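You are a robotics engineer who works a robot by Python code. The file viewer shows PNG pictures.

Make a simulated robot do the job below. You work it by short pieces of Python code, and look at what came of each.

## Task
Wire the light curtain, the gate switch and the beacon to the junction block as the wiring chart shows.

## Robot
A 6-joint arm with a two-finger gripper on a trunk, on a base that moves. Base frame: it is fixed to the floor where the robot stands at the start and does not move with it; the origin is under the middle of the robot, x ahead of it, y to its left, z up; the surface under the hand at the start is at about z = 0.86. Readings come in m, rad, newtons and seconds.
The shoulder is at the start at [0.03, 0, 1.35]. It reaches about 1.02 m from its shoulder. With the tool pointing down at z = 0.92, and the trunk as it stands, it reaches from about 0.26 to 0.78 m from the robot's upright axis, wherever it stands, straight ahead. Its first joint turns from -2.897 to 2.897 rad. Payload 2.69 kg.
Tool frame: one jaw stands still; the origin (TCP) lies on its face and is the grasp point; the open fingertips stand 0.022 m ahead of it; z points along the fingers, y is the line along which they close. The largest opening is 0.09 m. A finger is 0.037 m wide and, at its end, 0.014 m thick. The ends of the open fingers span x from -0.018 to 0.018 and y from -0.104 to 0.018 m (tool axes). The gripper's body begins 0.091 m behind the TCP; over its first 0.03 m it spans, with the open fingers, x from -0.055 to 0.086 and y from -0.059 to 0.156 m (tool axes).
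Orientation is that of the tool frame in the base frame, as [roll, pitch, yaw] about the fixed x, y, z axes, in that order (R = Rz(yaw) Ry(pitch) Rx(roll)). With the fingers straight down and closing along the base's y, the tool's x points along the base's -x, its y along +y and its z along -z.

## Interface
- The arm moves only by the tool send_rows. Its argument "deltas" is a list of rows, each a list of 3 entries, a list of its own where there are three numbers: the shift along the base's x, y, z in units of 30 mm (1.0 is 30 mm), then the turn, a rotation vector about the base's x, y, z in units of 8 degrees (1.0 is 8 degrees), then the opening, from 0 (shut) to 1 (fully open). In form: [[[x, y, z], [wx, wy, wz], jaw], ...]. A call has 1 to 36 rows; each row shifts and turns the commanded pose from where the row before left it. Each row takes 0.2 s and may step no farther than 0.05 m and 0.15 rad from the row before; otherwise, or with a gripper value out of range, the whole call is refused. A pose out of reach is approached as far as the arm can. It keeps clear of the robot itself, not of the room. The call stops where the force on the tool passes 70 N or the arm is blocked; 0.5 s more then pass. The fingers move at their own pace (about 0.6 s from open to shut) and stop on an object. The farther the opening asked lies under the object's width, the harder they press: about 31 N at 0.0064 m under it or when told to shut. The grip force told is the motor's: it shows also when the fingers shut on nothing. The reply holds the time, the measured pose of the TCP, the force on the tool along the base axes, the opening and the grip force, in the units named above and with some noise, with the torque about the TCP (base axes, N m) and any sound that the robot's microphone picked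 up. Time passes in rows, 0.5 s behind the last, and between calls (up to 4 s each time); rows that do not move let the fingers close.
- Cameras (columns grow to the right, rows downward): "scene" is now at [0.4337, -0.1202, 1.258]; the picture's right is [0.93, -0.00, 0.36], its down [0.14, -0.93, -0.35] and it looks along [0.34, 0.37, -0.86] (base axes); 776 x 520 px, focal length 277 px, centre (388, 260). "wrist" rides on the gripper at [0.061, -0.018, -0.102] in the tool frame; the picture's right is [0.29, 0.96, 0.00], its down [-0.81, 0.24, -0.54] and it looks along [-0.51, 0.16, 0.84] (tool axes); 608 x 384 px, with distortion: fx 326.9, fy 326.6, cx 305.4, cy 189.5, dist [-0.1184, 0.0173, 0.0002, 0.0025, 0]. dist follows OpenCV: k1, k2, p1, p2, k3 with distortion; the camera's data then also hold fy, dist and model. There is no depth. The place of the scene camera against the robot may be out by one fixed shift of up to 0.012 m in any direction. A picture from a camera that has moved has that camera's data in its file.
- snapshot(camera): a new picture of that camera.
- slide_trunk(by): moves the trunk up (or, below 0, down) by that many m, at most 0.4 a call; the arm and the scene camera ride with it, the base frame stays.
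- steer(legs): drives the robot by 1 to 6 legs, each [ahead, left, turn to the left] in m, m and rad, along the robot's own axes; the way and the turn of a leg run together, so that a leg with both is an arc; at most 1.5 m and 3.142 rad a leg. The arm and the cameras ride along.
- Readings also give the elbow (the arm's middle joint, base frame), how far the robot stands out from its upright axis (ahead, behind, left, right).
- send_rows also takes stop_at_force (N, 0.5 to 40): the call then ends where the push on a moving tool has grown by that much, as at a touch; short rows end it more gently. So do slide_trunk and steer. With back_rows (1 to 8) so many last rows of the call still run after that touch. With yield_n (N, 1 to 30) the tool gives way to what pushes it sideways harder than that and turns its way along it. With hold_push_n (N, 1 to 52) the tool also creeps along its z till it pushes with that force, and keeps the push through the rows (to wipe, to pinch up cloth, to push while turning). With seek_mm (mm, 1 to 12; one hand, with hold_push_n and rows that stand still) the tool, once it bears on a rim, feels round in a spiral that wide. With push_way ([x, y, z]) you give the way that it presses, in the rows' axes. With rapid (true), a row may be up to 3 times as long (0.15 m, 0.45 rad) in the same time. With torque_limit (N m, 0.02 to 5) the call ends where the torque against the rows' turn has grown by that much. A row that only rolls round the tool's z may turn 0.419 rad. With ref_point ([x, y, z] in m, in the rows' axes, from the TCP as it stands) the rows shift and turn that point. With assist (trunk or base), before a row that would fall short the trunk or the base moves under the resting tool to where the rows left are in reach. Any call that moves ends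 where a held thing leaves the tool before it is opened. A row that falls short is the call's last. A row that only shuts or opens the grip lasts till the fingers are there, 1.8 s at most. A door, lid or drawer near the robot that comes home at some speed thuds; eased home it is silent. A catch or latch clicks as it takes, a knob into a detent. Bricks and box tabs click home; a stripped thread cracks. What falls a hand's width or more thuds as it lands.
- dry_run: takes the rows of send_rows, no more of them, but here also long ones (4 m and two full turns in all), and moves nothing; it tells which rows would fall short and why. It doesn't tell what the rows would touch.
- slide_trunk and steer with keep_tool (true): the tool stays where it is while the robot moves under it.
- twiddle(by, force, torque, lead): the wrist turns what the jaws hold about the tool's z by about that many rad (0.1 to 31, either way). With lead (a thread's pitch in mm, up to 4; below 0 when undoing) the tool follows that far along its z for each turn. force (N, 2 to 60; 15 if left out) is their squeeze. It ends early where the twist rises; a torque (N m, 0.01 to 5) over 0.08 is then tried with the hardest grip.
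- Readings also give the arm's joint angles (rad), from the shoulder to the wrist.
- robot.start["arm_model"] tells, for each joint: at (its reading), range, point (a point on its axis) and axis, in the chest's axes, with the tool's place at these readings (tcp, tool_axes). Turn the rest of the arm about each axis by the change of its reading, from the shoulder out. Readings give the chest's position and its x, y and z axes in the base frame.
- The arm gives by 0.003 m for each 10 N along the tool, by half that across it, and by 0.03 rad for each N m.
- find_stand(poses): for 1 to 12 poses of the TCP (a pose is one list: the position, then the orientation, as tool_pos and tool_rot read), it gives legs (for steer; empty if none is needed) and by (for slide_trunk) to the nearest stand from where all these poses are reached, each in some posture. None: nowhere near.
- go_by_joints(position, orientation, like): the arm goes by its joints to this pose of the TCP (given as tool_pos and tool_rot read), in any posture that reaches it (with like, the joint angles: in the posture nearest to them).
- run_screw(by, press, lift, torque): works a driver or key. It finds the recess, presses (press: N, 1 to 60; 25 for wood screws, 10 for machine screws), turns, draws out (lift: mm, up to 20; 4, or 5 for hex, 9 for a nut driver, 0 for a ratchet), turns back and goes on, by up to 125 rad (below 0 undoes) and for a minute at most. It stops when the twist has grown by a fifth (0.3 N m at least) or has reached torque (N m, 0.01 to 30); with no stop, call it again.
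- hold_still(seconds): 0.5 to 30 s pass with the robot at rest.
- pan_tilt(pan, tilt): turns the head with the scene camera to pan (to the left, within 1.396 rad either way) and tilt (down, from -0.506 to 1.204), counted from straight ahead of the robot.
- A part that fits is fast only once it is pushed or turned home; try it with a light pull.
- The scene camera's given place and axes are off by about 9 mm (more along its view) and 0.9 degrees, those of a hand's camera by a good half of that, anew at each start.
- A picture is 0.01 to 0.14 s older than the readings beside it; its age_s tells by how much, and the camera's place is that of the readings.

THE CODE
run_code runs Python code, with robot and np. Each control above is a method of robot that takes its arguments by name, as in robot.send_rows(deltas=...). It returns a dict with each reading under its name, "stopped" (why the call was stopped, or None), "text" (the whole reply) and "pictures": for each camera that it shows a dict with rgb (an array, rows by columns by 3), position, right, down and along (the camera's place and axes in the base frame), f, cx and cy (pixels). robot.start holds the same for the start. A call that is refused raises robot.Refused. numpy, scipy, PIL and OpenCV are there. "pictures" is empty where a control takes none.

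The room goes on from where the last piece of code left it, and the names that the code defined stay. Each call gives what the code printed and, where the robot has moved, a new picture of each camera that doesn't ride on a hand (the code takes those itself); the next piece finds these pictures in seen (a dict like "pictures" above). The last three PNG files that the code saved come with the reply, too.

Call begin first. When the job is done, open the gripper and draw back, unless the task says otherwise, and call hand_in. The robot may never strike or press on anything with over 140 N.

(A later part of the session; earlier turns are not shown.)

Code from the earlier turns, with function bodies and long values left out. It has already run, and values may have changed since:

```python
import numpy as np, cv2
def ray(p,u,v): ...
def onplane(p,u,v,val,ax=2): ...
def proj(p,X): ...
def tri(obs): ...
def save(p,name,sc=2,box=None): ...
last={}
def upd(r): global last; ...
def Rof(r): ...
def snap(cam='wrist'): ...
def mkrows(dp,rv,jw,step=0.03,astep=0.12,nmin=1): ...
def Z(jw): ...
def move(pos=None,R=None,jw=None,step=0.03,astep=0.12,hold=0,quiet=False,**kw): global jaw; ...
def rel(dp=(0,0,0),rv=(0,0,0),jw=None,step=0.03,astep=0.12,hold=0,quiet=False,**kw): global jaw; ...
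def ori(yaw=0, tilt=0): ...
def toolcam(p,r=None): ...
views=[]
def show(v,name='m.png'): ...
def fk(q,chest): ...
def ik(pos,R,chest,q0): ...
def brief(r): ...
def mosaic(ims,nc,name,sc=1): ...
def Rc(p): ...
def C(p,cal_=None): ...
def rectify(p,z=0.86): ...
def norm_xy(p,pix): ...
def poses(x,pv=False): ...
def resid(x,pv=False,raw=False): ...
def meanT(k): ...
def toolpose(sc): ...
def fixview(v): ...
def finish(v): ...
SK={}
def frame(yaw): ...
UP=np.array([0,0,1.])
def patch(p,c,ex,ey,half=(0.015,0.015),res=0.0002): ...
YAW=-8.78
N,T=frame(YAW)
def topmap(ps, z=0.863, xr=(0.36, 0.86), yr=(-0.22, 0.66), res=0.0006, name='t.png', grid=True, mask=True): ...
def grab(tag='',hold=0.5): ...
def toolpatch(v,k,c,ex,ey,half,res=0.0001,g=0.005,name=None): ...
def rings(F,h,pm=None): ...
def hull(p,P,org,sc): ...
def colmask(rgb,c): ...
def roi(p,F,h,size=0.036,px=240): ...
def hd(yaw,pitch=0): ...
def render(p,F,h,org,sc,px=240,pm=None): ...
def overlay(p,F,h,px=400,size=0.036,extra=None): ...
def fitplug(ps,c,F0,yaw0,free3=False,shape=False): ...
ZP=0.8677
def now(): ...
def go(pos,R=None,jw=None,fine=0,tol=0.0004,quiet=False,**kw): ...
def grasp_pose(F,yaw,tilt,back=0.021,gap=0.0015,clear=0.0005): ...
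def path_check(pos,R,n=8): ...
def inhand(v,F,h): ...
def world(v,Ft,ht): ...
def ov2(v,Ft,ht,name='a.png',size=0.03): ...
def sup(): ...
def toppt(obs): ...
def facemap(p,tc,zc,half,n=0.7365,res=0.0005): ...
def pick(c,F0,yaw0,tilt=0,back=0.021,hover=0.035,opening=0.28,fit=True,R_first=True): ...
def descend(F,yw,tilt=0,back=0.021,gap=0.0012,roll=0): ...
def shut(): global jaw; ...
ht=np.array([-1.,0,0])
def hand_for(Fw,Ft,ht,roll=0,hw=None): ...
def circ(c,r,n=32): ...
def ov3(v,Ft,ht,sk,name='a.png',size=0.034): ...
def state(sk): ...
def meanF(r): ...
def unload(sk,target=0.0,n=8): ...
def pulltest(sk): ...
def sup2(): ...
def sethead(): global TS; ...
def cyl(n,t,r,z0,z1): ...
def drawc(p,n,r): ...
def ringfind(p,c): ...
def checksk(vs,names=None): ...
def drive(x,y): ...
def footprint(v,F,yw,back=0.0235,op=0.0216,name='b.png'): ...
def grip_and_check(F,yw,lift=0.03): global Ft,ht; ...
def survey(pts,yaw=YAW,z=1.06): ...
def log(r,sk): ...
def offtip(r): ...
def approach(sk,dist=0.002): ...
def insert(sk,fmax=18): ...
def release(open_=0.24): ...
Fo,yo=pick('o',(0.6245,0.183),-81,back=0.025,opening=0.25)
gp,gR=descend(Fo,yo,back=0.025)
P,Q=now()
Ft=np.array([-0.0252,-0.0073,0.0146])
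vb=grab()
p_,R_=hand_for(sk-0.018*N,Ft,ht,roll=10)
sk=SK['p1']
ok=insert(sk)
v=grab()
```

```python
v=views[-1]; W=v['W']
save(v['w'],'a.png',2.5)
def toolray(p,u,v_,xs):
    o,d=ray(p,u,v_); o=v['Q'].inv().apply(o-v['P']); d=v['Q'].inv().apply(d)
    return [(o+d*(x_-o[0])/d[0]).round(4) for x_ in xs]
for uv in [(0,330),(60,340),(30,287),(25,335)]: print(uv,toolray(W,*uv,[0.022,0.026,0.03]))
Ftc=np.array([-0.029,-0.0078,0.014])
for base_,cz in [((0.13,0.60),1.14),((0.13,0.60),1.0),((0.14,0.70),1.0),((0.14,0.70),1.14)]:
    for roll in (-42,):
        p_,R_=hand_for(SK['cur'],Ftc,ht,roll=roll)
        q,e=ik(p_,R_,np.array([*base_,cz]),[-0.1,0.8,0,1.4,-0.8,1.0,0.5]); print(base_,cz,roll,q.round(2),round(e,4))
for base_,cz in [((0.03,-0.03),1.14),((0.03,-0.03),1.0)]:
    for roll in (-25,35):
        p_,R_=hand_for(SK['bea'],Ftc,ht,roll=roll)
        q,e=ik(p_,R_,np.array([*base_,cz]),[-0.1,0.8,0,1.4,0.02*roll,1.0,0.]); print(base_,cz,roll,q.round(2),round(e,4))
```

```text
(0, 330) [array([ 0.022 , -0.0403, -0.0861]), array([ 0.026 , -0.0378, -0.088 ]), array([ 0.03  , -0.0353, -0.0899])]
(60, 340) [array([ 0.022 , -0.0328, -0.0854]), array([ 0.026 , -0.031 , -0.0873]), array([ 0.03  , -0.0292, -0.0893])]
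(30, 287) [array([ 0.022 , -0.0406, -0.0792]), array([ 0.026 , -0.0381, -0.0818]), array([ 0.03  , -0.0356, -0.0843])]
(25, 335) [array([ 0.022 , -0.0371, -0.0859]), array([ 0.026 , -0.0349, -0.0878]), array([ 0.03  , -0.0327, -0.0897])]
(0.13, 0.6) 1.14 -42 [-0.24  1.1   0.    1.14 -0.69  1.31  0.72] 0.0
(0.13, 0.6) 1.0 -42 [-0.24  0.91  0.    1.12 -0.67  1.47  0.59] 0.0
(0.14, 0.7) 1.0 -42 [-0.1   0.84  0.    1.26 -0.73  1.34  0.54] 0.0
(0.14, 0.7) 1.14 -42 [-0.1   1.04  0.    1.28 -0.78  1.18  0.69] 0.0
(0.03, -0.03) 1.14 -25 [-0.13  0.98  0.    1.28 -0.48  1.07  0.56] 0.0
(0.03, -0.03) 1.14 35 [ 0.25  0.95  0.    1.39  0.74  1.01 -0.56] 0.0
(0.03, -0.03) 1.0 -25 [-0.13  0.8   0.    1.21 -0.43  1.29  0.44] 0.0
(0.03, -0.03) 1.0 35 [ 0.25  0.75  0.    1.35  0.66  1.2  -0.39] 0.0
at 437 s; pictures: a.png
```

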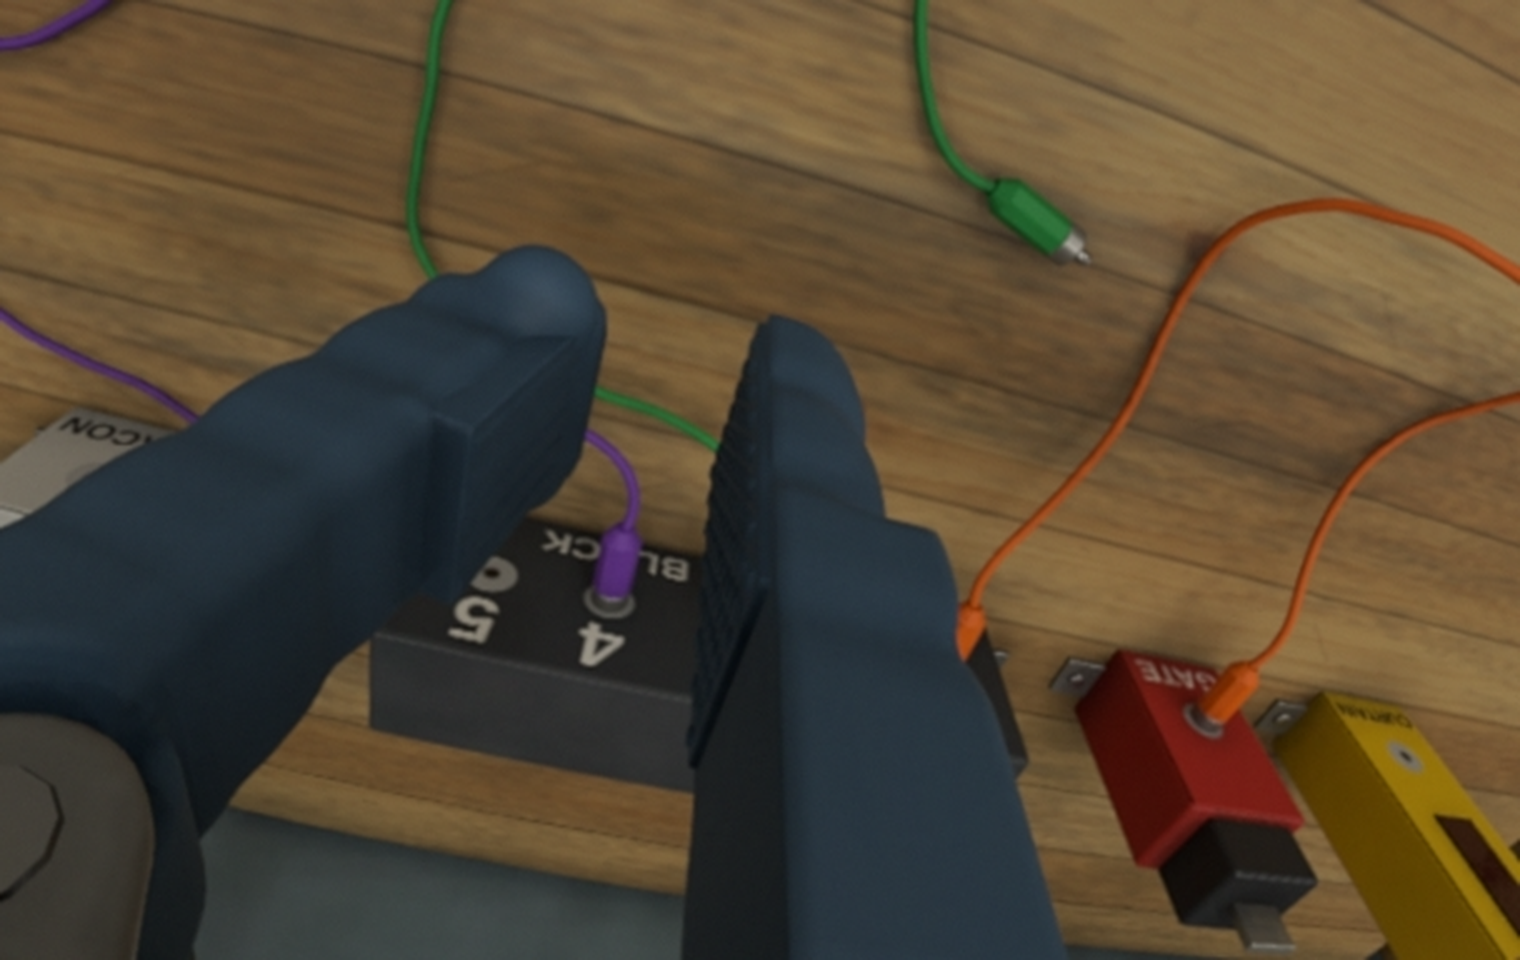

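```python
go([0.57,0.30,1.05],ori(60,0),quiet=True,astep=0.14)
drive(0.025,-0.05)
print(last['stands out'])
go([0.52,-0.02,1.0],ori(130,0),quiet=True,astep=0.14)
gp,gR=grasp_pose(np.array([0.495,-0.004,ZP]),166,0,0.029); path_check(gp,gR,2)
Fp,yp=pick('p',(0.495,-0.004),166,back=0.029,opening=0.25)
brief(last); v=views[-1]; show(v,'a.png')
```

```text
t 441.6 pos [ 0.507  -0.0531  1.051 ] rot [ 3.139  0.    -2.09 ] F [-1.0, -0.7, -0.5] T [0.03, 0.02, -0.03] w 0.0222 ff 0.0 q [0.0, 0.28, 0.0, 2.05, 0.0, 0.81, -1.05] stopped None
[0.0265, -0.0539, 0.002]
[0.545, 0.27, 0.27, 0.27]
    [-0.07  0.52  0.    2.07  0.    0.56 -2.52] 0.0
    [-0.07  0.64  0.    2.07  0.    0.43 -2.83] 0.0
fit [ 0.4924 -0.0042  0.8677] 163.5480520336558
t 446.5 pos [ 0.5201 -0.0195  0.9419] rot [-3.135  0.003 -0.24 ] F [-0.3, 1.0, 0.7] T [0.01, 0.0, -0.04] w 0.0222 ff 0.0 q [-0.07, 0.5, 0.0, 2.08, 0.01, 0.55, -2.84] stopped None
   > mean force: [0.51, 0.37, -0.03]
at 447 s; pictures: scene, fit.png, a.png
```

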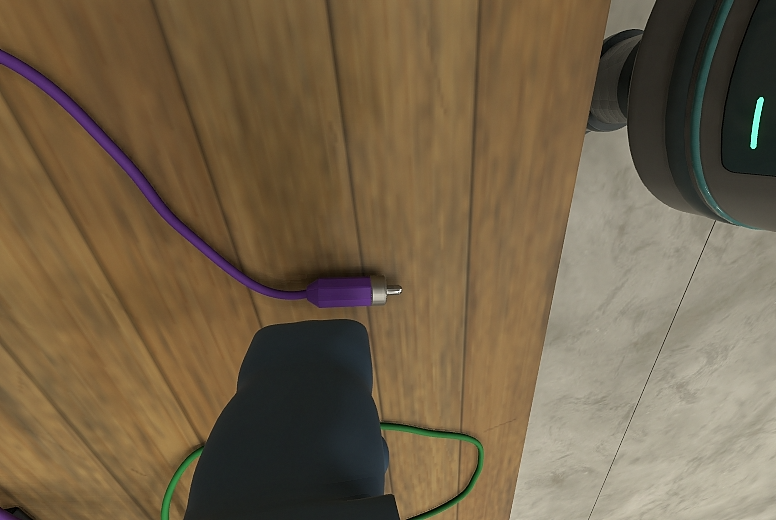

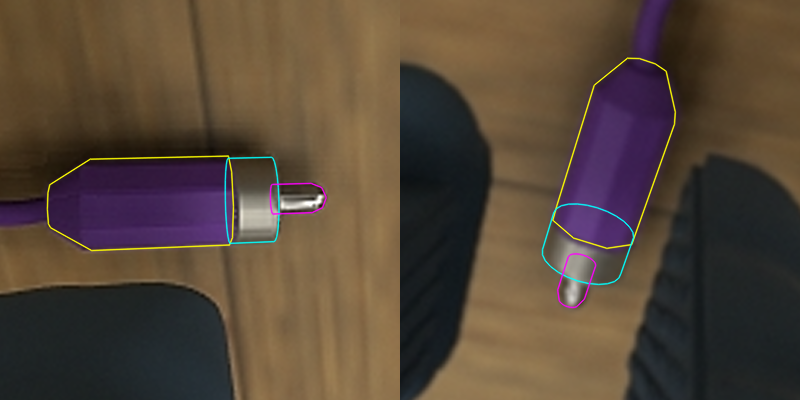

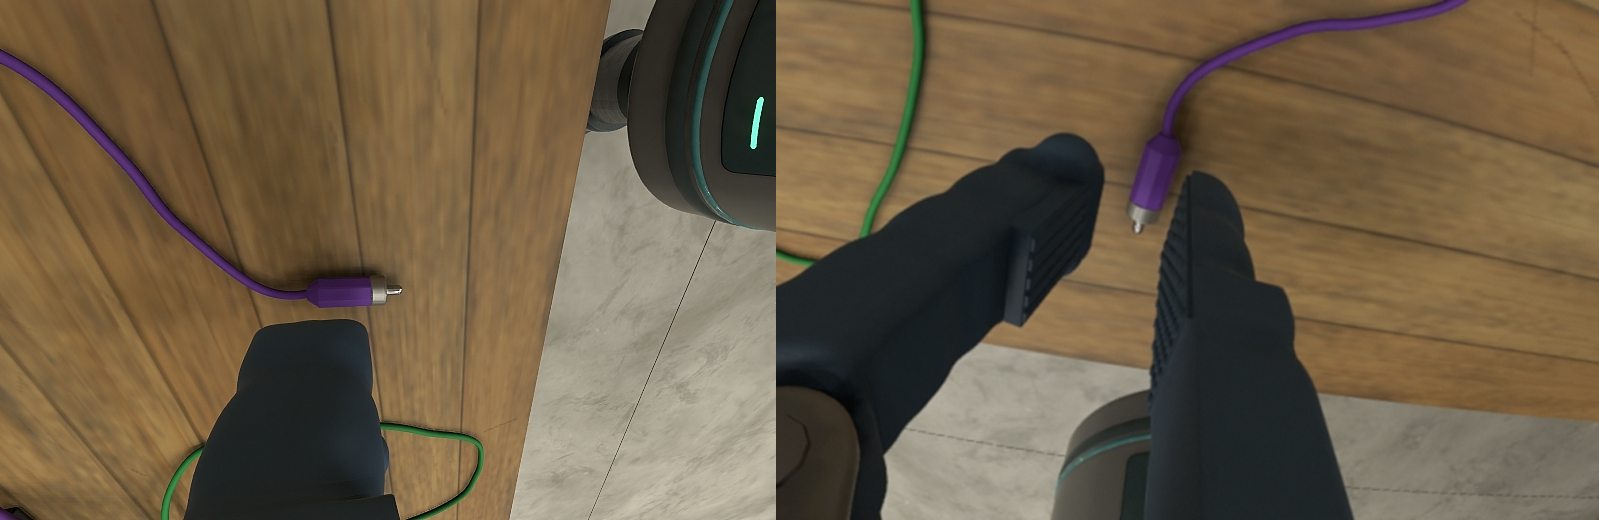

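```python
gp,gR=descend(Fp,yp,back=0.029)
P,Q=now()
if P[2]-gp[2]<0.001: v=grip_and_check(Fp,yp)
else: v=grab(); show(v,'b.png')
```

```text
t 451.0 pos [ 0.5196 -0.0198  0.8854] rot [ 3.135 -0.006 -0.286] F [0.0, -0.3, -0.3] T [-0.04, -0.03, 0.0] w 0.0222 ff 0.0 q [-0.07, 0.62, 0.0, 2.1, -0.02, 0.42, -2.76] stopped None
   err mm [ 0.5  0.6 -0.5] deg [-0.44 -0.13  0.1 ]
touch [ 0.3595  0.2087 -0.1165]
t 454.5 pos [ 0.5198 -0.0207  0.8821] rot [ 3.134 -0.002 -0.287] F [0.0, 0.0, -0.3] T [0.0, 0.01, 0.01] w 0.0116 ff 30.5 q [-0.07, 0.63, 0.0, 2.09, -0.02, 0.42, -2.77] stopped None
   > mean force: [-0.09, -0.11, 0.63]
t 456.7 pos [ 0.518  -0.0198  0.913 ] rot [ 3.134 -0.004 -0.287] F [-0.6, -0.8, -0.4] T [0.0, 0.04, 0.01] w 0.0116 ff 30.7 q [-0.07, 0.56, 0.0, 2.1, -0.01, 0.48, -2.77] stopped None
raw [-0.0297 -0.0086  0.0146] [-1.     -0.0014 -0.0016]
at 457 s; pictures: scene, b.png, a.png
```

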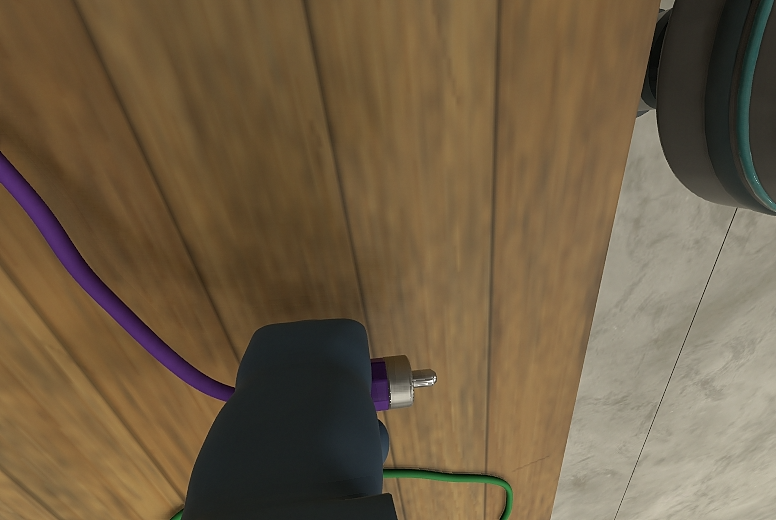

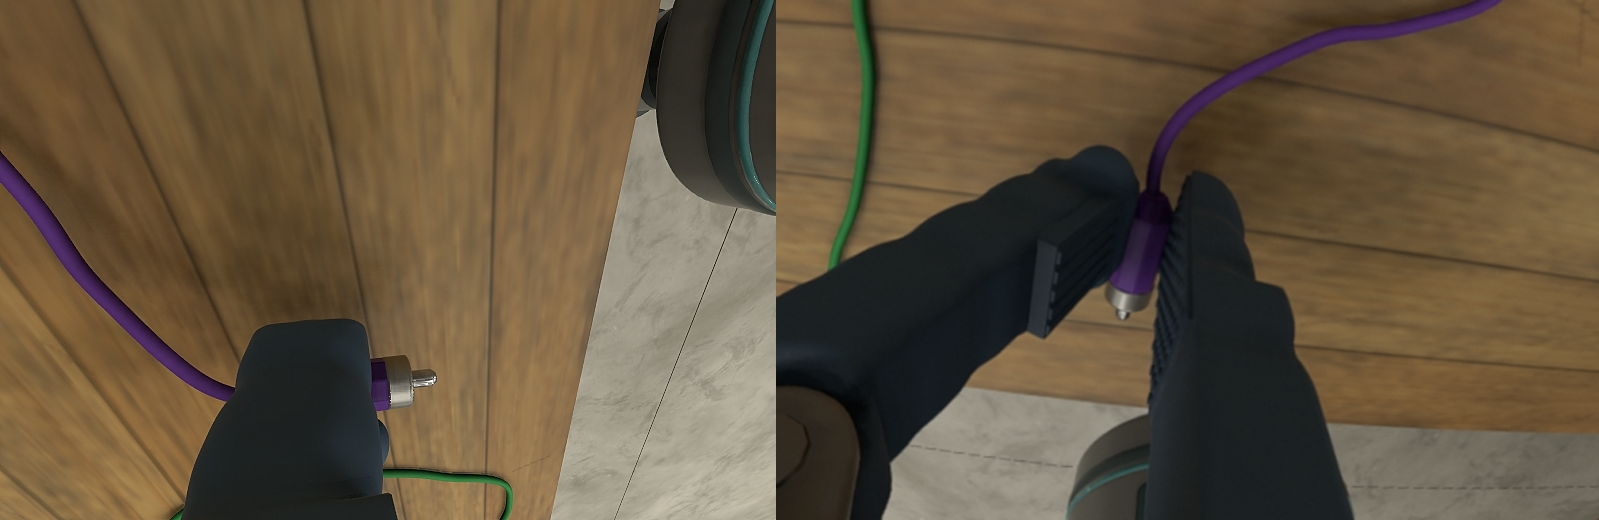

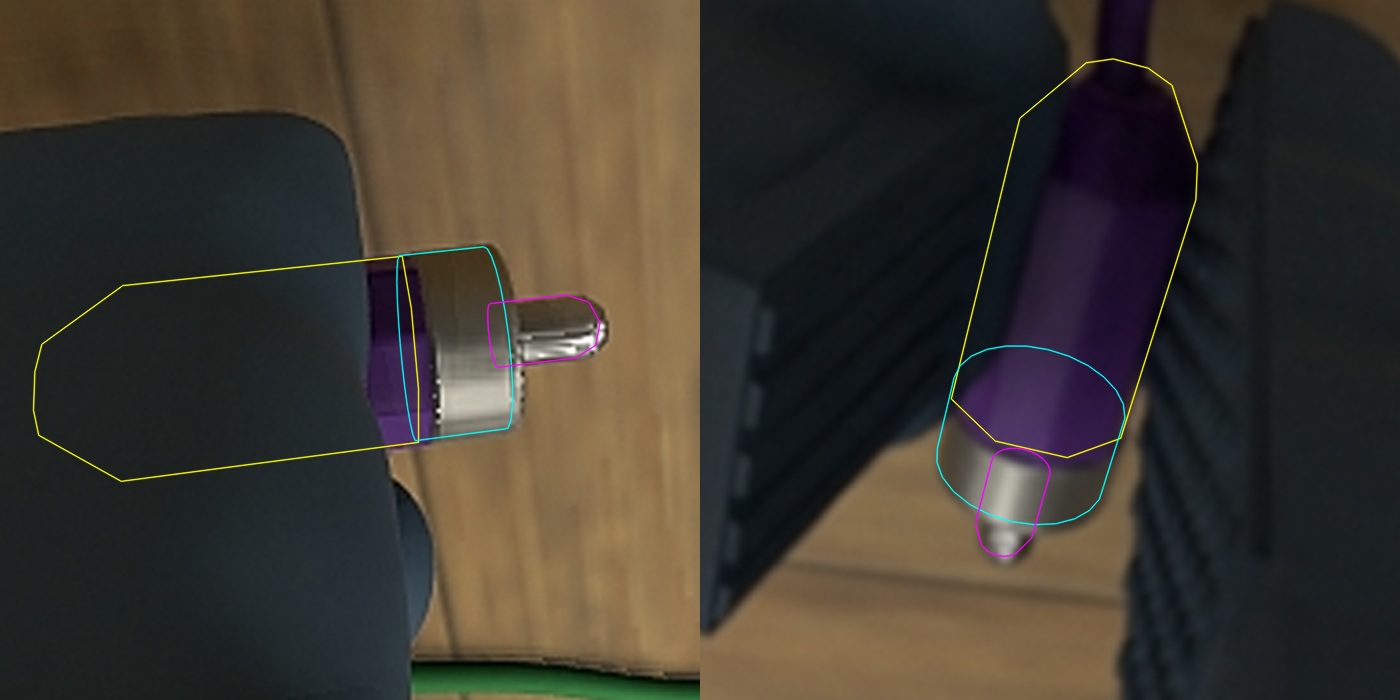

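```python
Ft=np.array([-0.0306,-0.0075,0.0140])
go([0.55,-0.05,1.02],ori(130,0),step=0.015,quiet=True)
go([0.58,-0.04,1.12],ori(60,0),step=0.015,astep=0.1,quiet=True)
go([0.60,0.03,1.21],ori(YAW,0),step=0.015,astep=0.1)
v=grab(); show(v,'a.png')
drive(0.07,0.22)
v=grab(); show(v,'b.png')
```

```text
t 465.2 pos [0.5985 0.0296 1.2088] rot [-3.14  -0.001  2.988] F [-0.7, 0.7, -0.4] T [0.0, 0.01, -0.02] w 0.0116 ff 30.6 q [-0.15, 0.34, 0.0, 1.5, 0.0, 1.3, 0.3] stopped None
   err mm [-0.1 -0.8 -0.5] deg [0.07 0.04 0.06]
t 468.3 pos [0.6408 0.304  1.208 ] rot [-3.14  -0.003  2.993] F [1.3, -1.0, -1.0] T [0.0, 0.03, 0.03] w 0.0116 ff 30.9 q [-0.15, 0.34, 0.0, 1.5, 0.0, 1.3, 0.3] stopped None
[0.0731, 0.2242, 0.005]
at 469 s; pictures: scene, a.png, b.png
```

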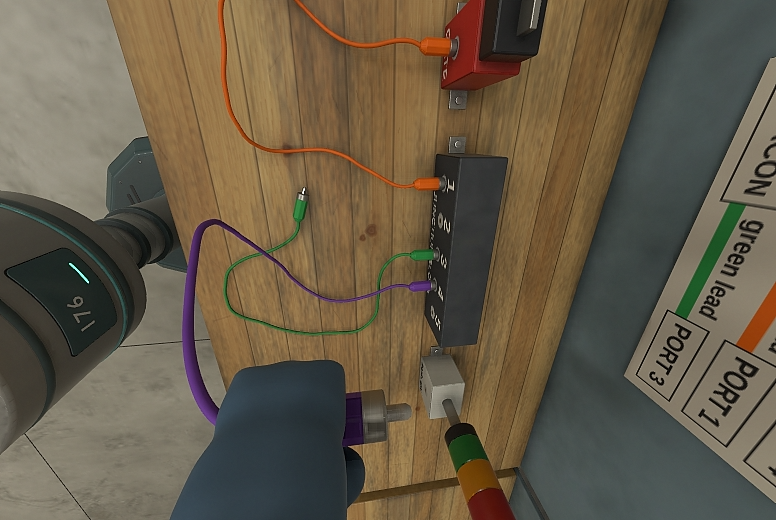

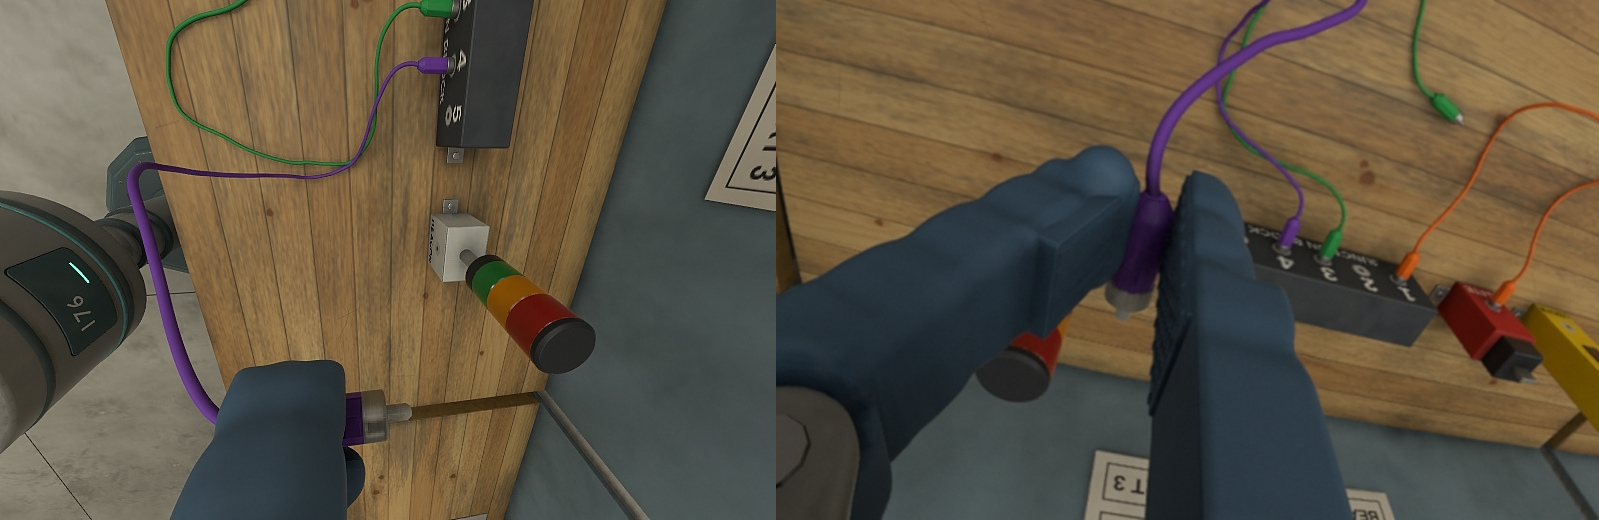

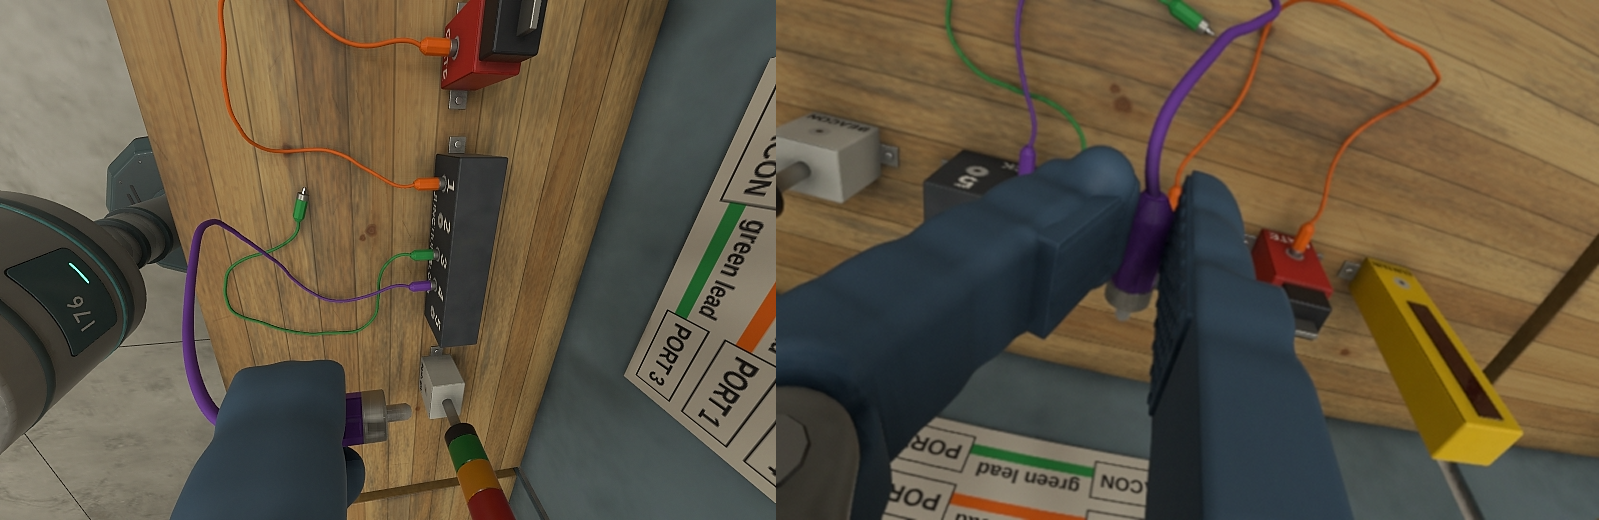

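```python
go([0.66,0.30,1.15],ori(YAW,0),step=0.015,quiet=True)
drive(0.11,0.46)
r=upd(robot.steer(legs=[[0.025,0.16,0.0]],keep_tool=True)); brief(r); print(r['robot x, y, heading'])
go([0.74,0.62,1.05],ori(YAW,0),step=0.012,stop_at_force=4)
v=grab(); show(v,'a.png')
go([0.75,0.67,0.99],ori(YAW,0),step=0.008,stop_at_force=4)
v=grab(); show(v,'b.png'); checksk([v])
```

```text
t 472.1 pos [0.699  0.5322 1.1529] rot [ 3.138 -0.001  2.988] F [0.9, -0.7, -0.5] T [0.06, 0.0, 0.02] w 0.0116 ff 31.1 q [-0.13, 0.42, 0.0, 1.54, 0.0, 1.18, 0.29] stopped None
[0.1092, 0.457, 0.004]
t 476.0 pos [0.6987 0.534  1.1522] rot [ 3.14  -0.001  2.988] F [-0.4, -0.6, -0.9] T [0.02, -0.02, -0.01] w 0.0116 ff 31.5 q [0.16, 0.36, 0.0, 1.62, 0.0, 1.15, -0.0] stopped None
[0.1319, 0.6193, 0.001]
t 481.9 pos [0.7403 0.6195 1.0493] rot [ 3.141 -0.001  2.988] F [-0.1, 0.1, -0.5] T [-0.02, 0.01, 0.02] w 0.0116 ff 31.3 q [-0.0, 0.54, 0.0, 1.63, 0.0, 0.97, 0.16] stopped None
   err mm [ 0.6  0.  -0. ] deg [0.04 0.04 0.03]
t 485.9 pos [0.7501 0.6697 0.99  ] rot [ 3.141 -0.001  2.988] F [0.0, 0.1, -0.9] T [0.01, 0.02, -0.03] w 0.0116 ff 30.4 q [-0.09, 0.64, 0.0, 1.63, 0.0, 0.86, 0.24] stopped None
   err mm [-0.1  0.4  0.1] deg [0.04 0.04 0.05]
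cur [('S', 0.0, 0.0)]
at 486 s; pictures: scene, a.png, b.png
```

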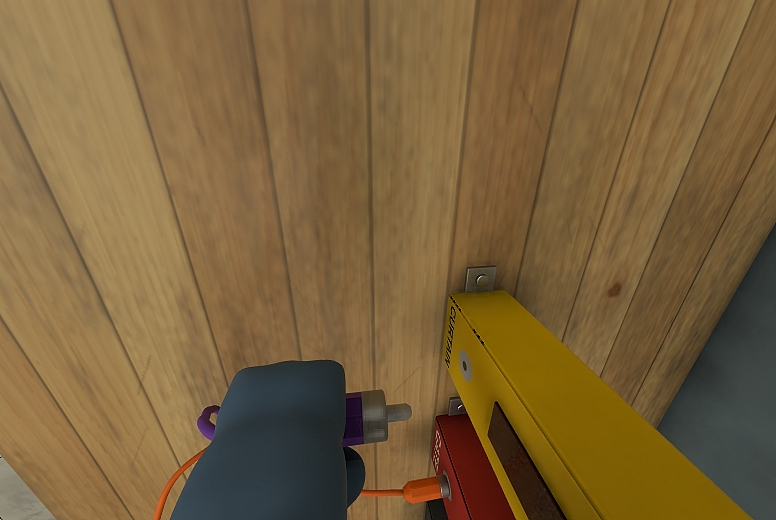

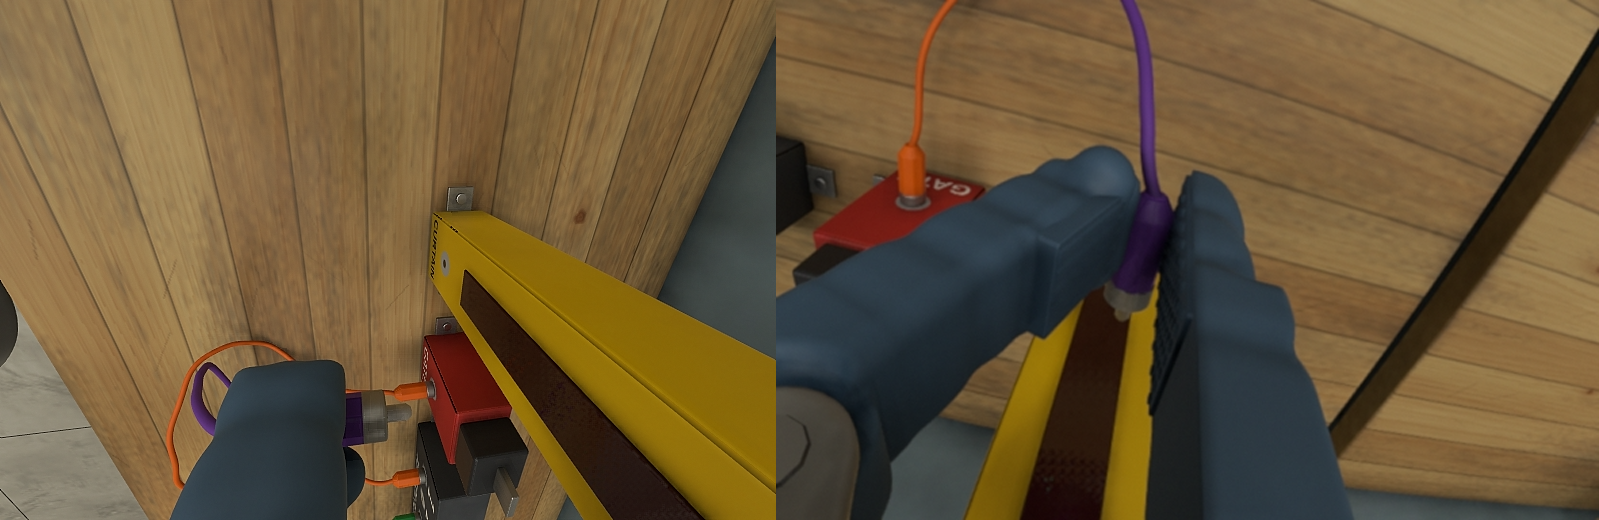

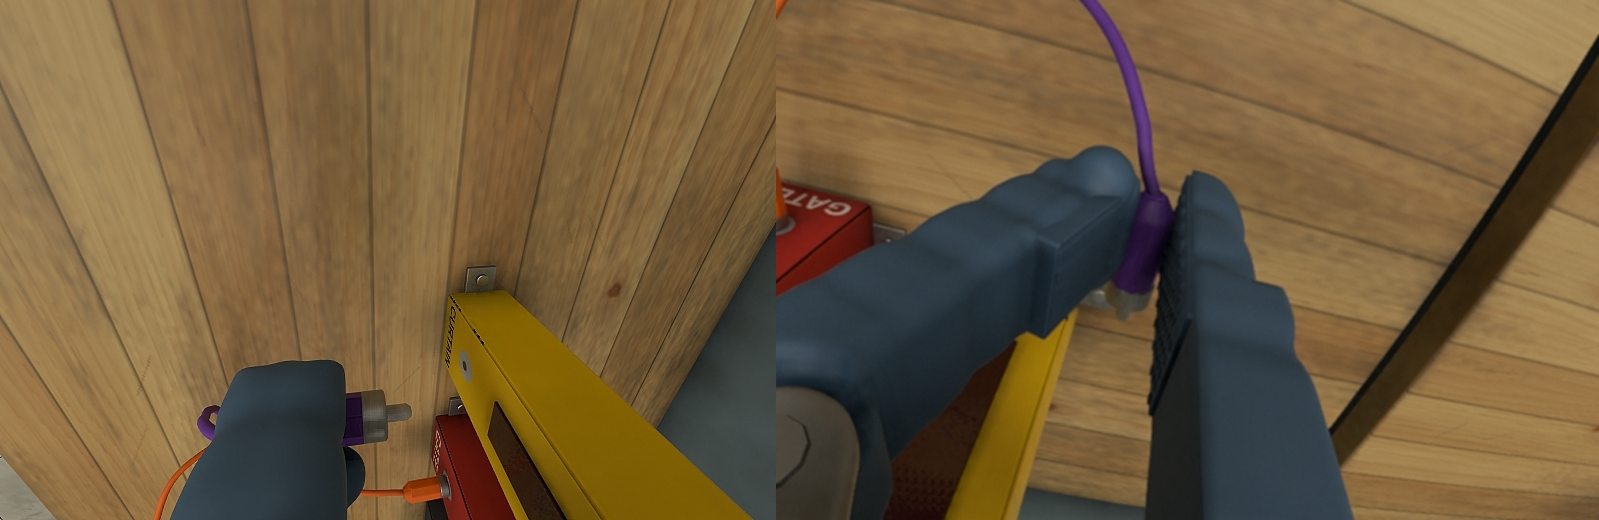

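```python
sk=SK['cur']; RL=-42
p_,R_=hand_for(sk-0.065*N+0.05*UP+0.04*T,Ft,ht,roll=RL); path_check(p_,R_,3); go(p_,R_,step=0.01,astep=0.06,stop_at_force=5)
p_,R_=hand_for(sk-0.05*N,Ft,ht,roll=RL); go(p_,R_,step=0.006,stop_at_force=4)
vb=grab(); show(vb,'b.png'); checksk([vb])
if not vb['r']['stopped']:
    p_,R_=hand_for(sk-0.018*N,Ft,ht,roll=RL); go(p_,R_,fine=2,step=0.004,stop_at_force=4)
v=grab(); show(v,'c.png'); ov3(v,Ft,ht,sk)
```

```text
[-0.17  0.71  0.    1.57 -0.28  0.96  0.5 ] 0.0
    [-0.25  0.79  0.    1.5  -0.5   1.11  0.69] 0.0
    [-0.31  0.9   0.    1.42 -0.67  1.28  0.82] 0.0
t 489.5 pos [0.7505 0.6619 0.9616] rot [-2.404  0.006  2.987] F [0.3, -0.5, 0.2] T [0.01, 0.01, 0.02] w 0.0116 ff 30.7 q [-0.32, 0.89, 0.0, 1.44, -0.68, 1.28, 0.83] stopped None
   err mm [-0.1  0.2 -0. ] deg [-0.31 -0.19  0.03]
t 492.6 pos [0.7591 0.6181 0.9116] rot [-2.411 -0.008  2.988] F [0.1, -0.1, -0.4] T [-0.01, 0.02, -0.01] w 0.0113 ff 31.1 q [-0.25, 0.96, 0.0, 1.44, -0.72, 1.19, 0.84] stopped None
   err mm [-0.2  0.2 -0. ] deg [0.19 0.36 0.02]
cur [('S', 0.6, -0.2), ('W', 0.4, 0.0)]
t 496.8 pos [0.7902 0.6136 0.9106] rot [-2.409 -0.004  2.985] F [-0.7, 0.0, -0.2] T [0.0, 0.01, 0.02] w 0.0113 ff 30.8 q [-0.23, 1.03, 0.0, 1.3, -0.71, 1.24, 0.78] stopped None
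   err mm [ 0.8 -0.1 -0.7] deg [ 0.08  0.15 -0.04]
tip-socket n,t,z mm [-7.41 -0.17 -0.76] axis err deg [-0.02 -0.12]
at 497 s; pictures: scene, b.png, c.png, a.png
```

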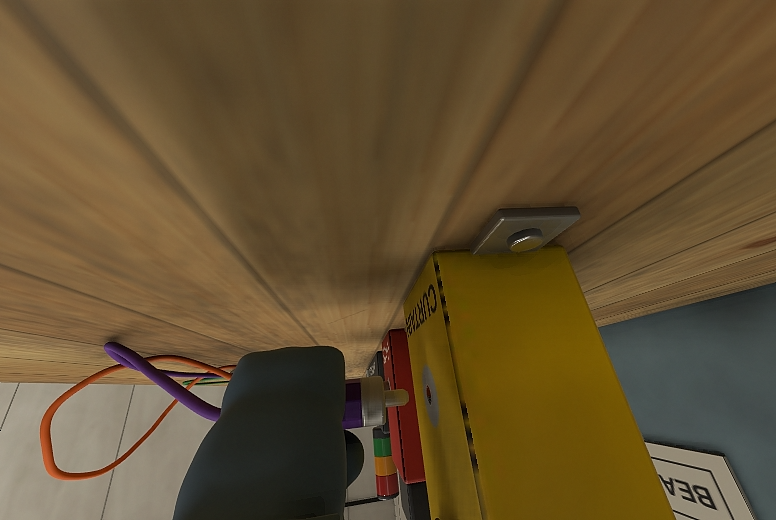

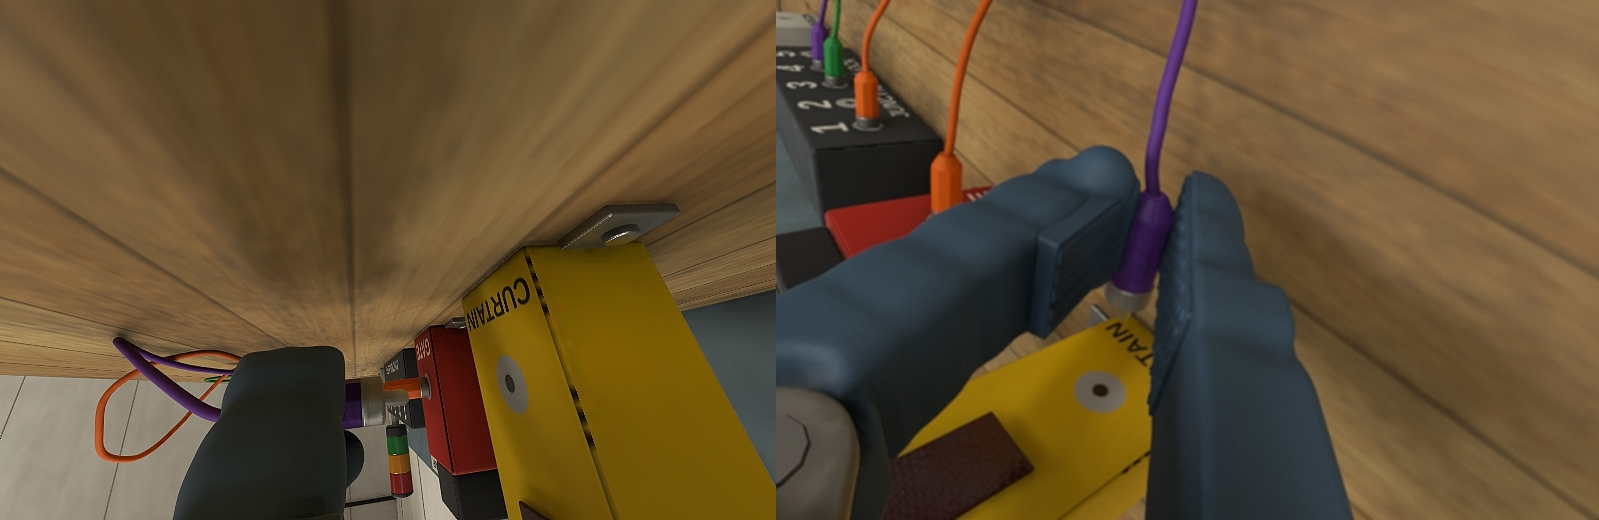

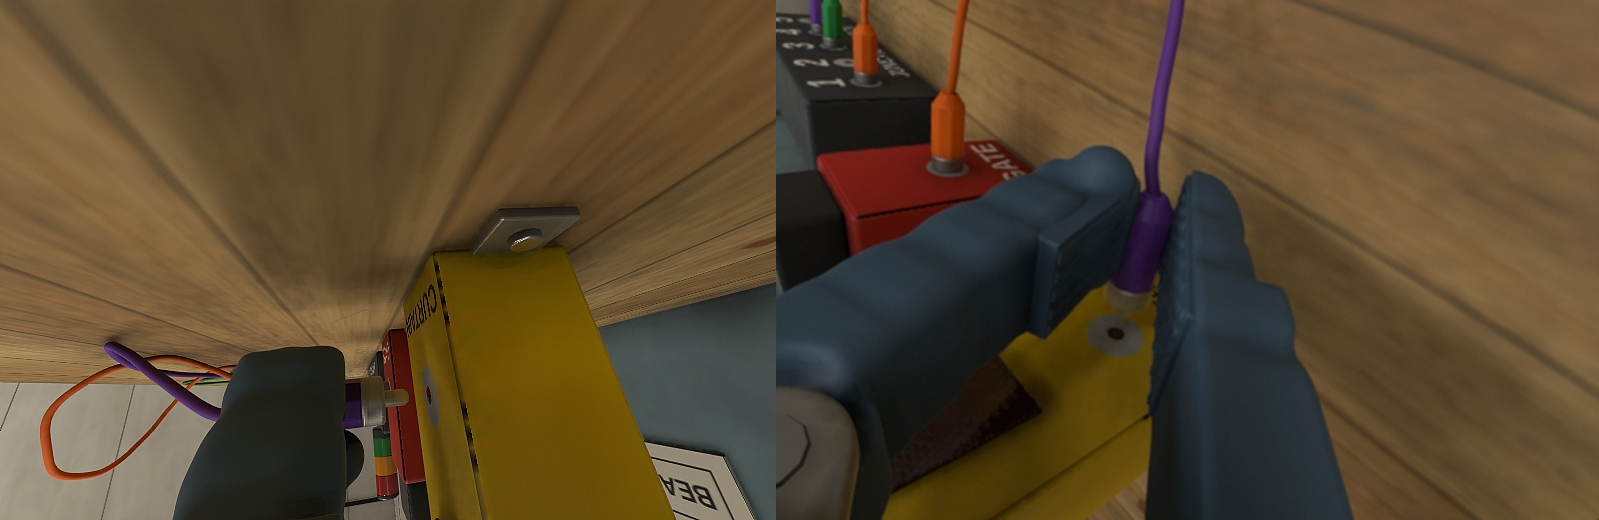

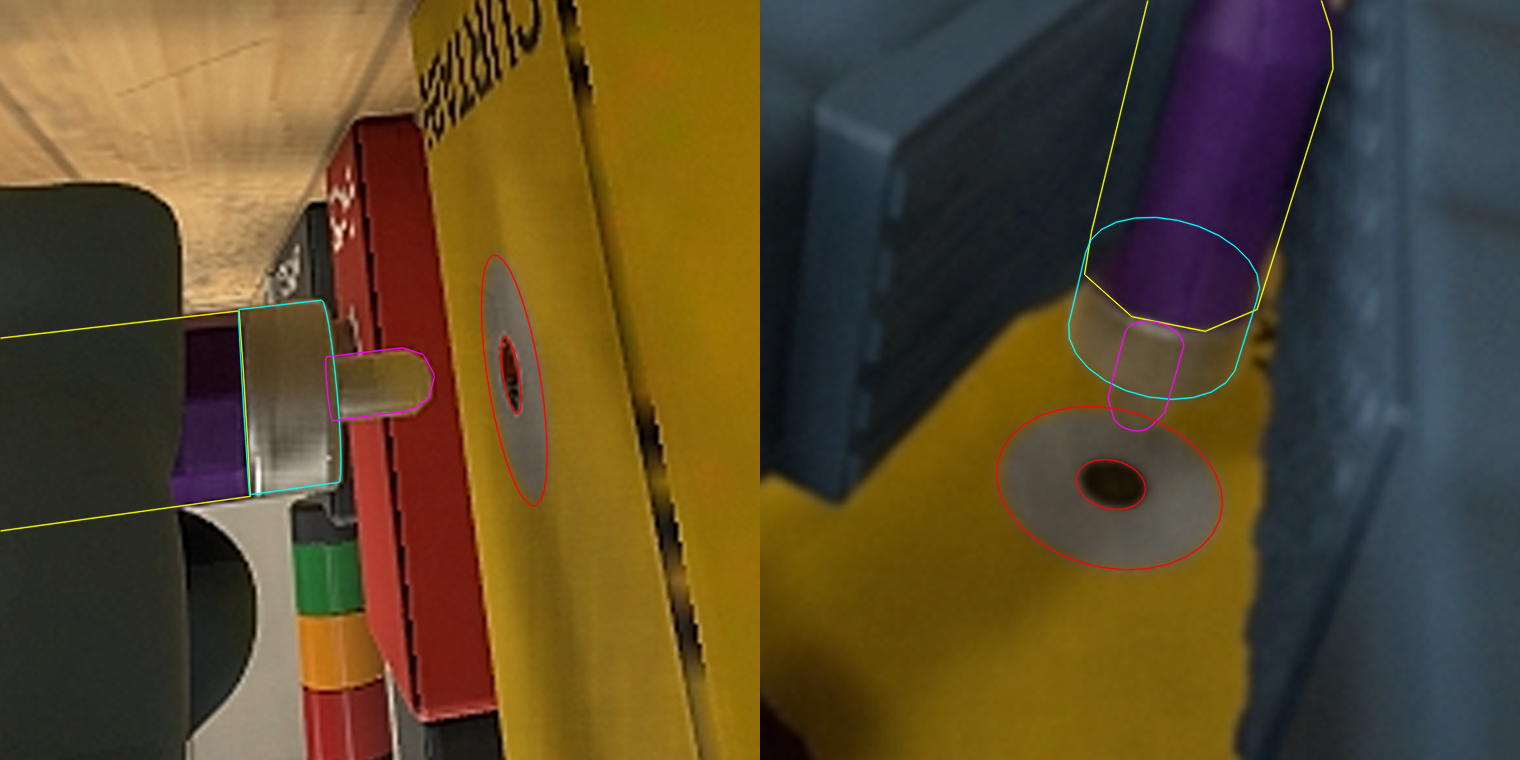

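```python
ok=insert(sk)
v=grab(); ov3(v,Ft,ht,None); show(v,'b.png')
if ok: pulltest(sk)
```

```text
tip [-2.6 -0.3 -0.9] F ntz [ 0.  -0.1 -0.1] Tq [ 0.   -0.02  0.03] w 0.0113 []
tip [-1.4  0.4  0.5] F ntz [-0.1 -0.1  0.1] Tq [-0.02  0.02  0.  ] w 0.0113 []
tip [-1.1 -1.   0.1] F ntz [ 0.1 -0.5  0.1] Tq [-0.01 -0.02 -0.01] w 0.0113 []
tip [-2.3  0.7  0.4] F ntz [0.1 0.3 0.2] Tq [ 0.02 -0.03  0.  ] w 0.0113 []
tip [-2.2  0.3 -0.1] F ntz [ 0.  -0.2 -0.3] Tq [-0.02 -0.    0.01] w 0.0113 []
tip [-0.8 -0.2 -0.1] F ntz [-0.2 -0.  -0.3] Tq [0.01 0.01 0.01] w 0.0113 []
tip [ 0.9 -0.2 -0.2] F ntz [-0.7 -0.1 -1.2] Tq [-0.02  0.02  0.04] w 0.0113 []
tip [ 2.4 -0.2 -0.3] F ntz [-3.  -1.3 -0.1] Tq [ 0.    0.   -0.09] w 0.0113 []
tip [ 4.4 -0.2 -0.3] F ntz [-6.6  0.4  0.8] Tq [-0.    0.02 -0.07] w 0.0113 []
tip [ 5.2 -0.2 -0.3] F ntz [-9.2  0.5  1.2] Tq [-0.02 -0.01 -0.13] w 0.0113 []
tip [ 6.1 -0.3 -0.3] F ntz [-12.1   0.4   2.6] Tq [-0.05 -0.03 -0.17] w 0.0113 []
tip [ 9.4 -0.2 -0.3] F ntz [-9.  -0.2  2.1] Tq [-0.02 -0.02 -0.11] w 0.0113 ['heard: snap']
tip [10.1 -0.2 -0.3] F ntz [-11.6   0.5   2.1] Tq [-0.07  0.03 -0.19] w 0.0113 []
tip [10.1 -0.2 -0.3] F ntz [-15.8   0.3   0.6] Tq [-0.    0.08 -0.17] w 0.0113 []
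tip [10.1 -0.3 -0.3] F ntz [-19.1   2.5   0.4] Tq [ 0.02  0.1  -0.18] w 0.0113 []
snap heard 10.1
tip [10.1 -0.1 -0.2] F ntz [-0.1 -0.1  0.4] Tq [ 0.02  0.   -0.05] w 0.0113 []
tip [10.  -0.1 -0.2] F ntz [2.8 0.3 0.9] Tq [ 0.02 -0.01  0.05] w 0.0113 []
moved under light pull (mm) -0.06
tip [10.  -0.1 -0.2] F ntz [0.6 0.2 0.7] Tq [ 0.02 -0.03  0.02] w 0.0113 []
at 526 s; pictures: scene, a.png, b.png
```

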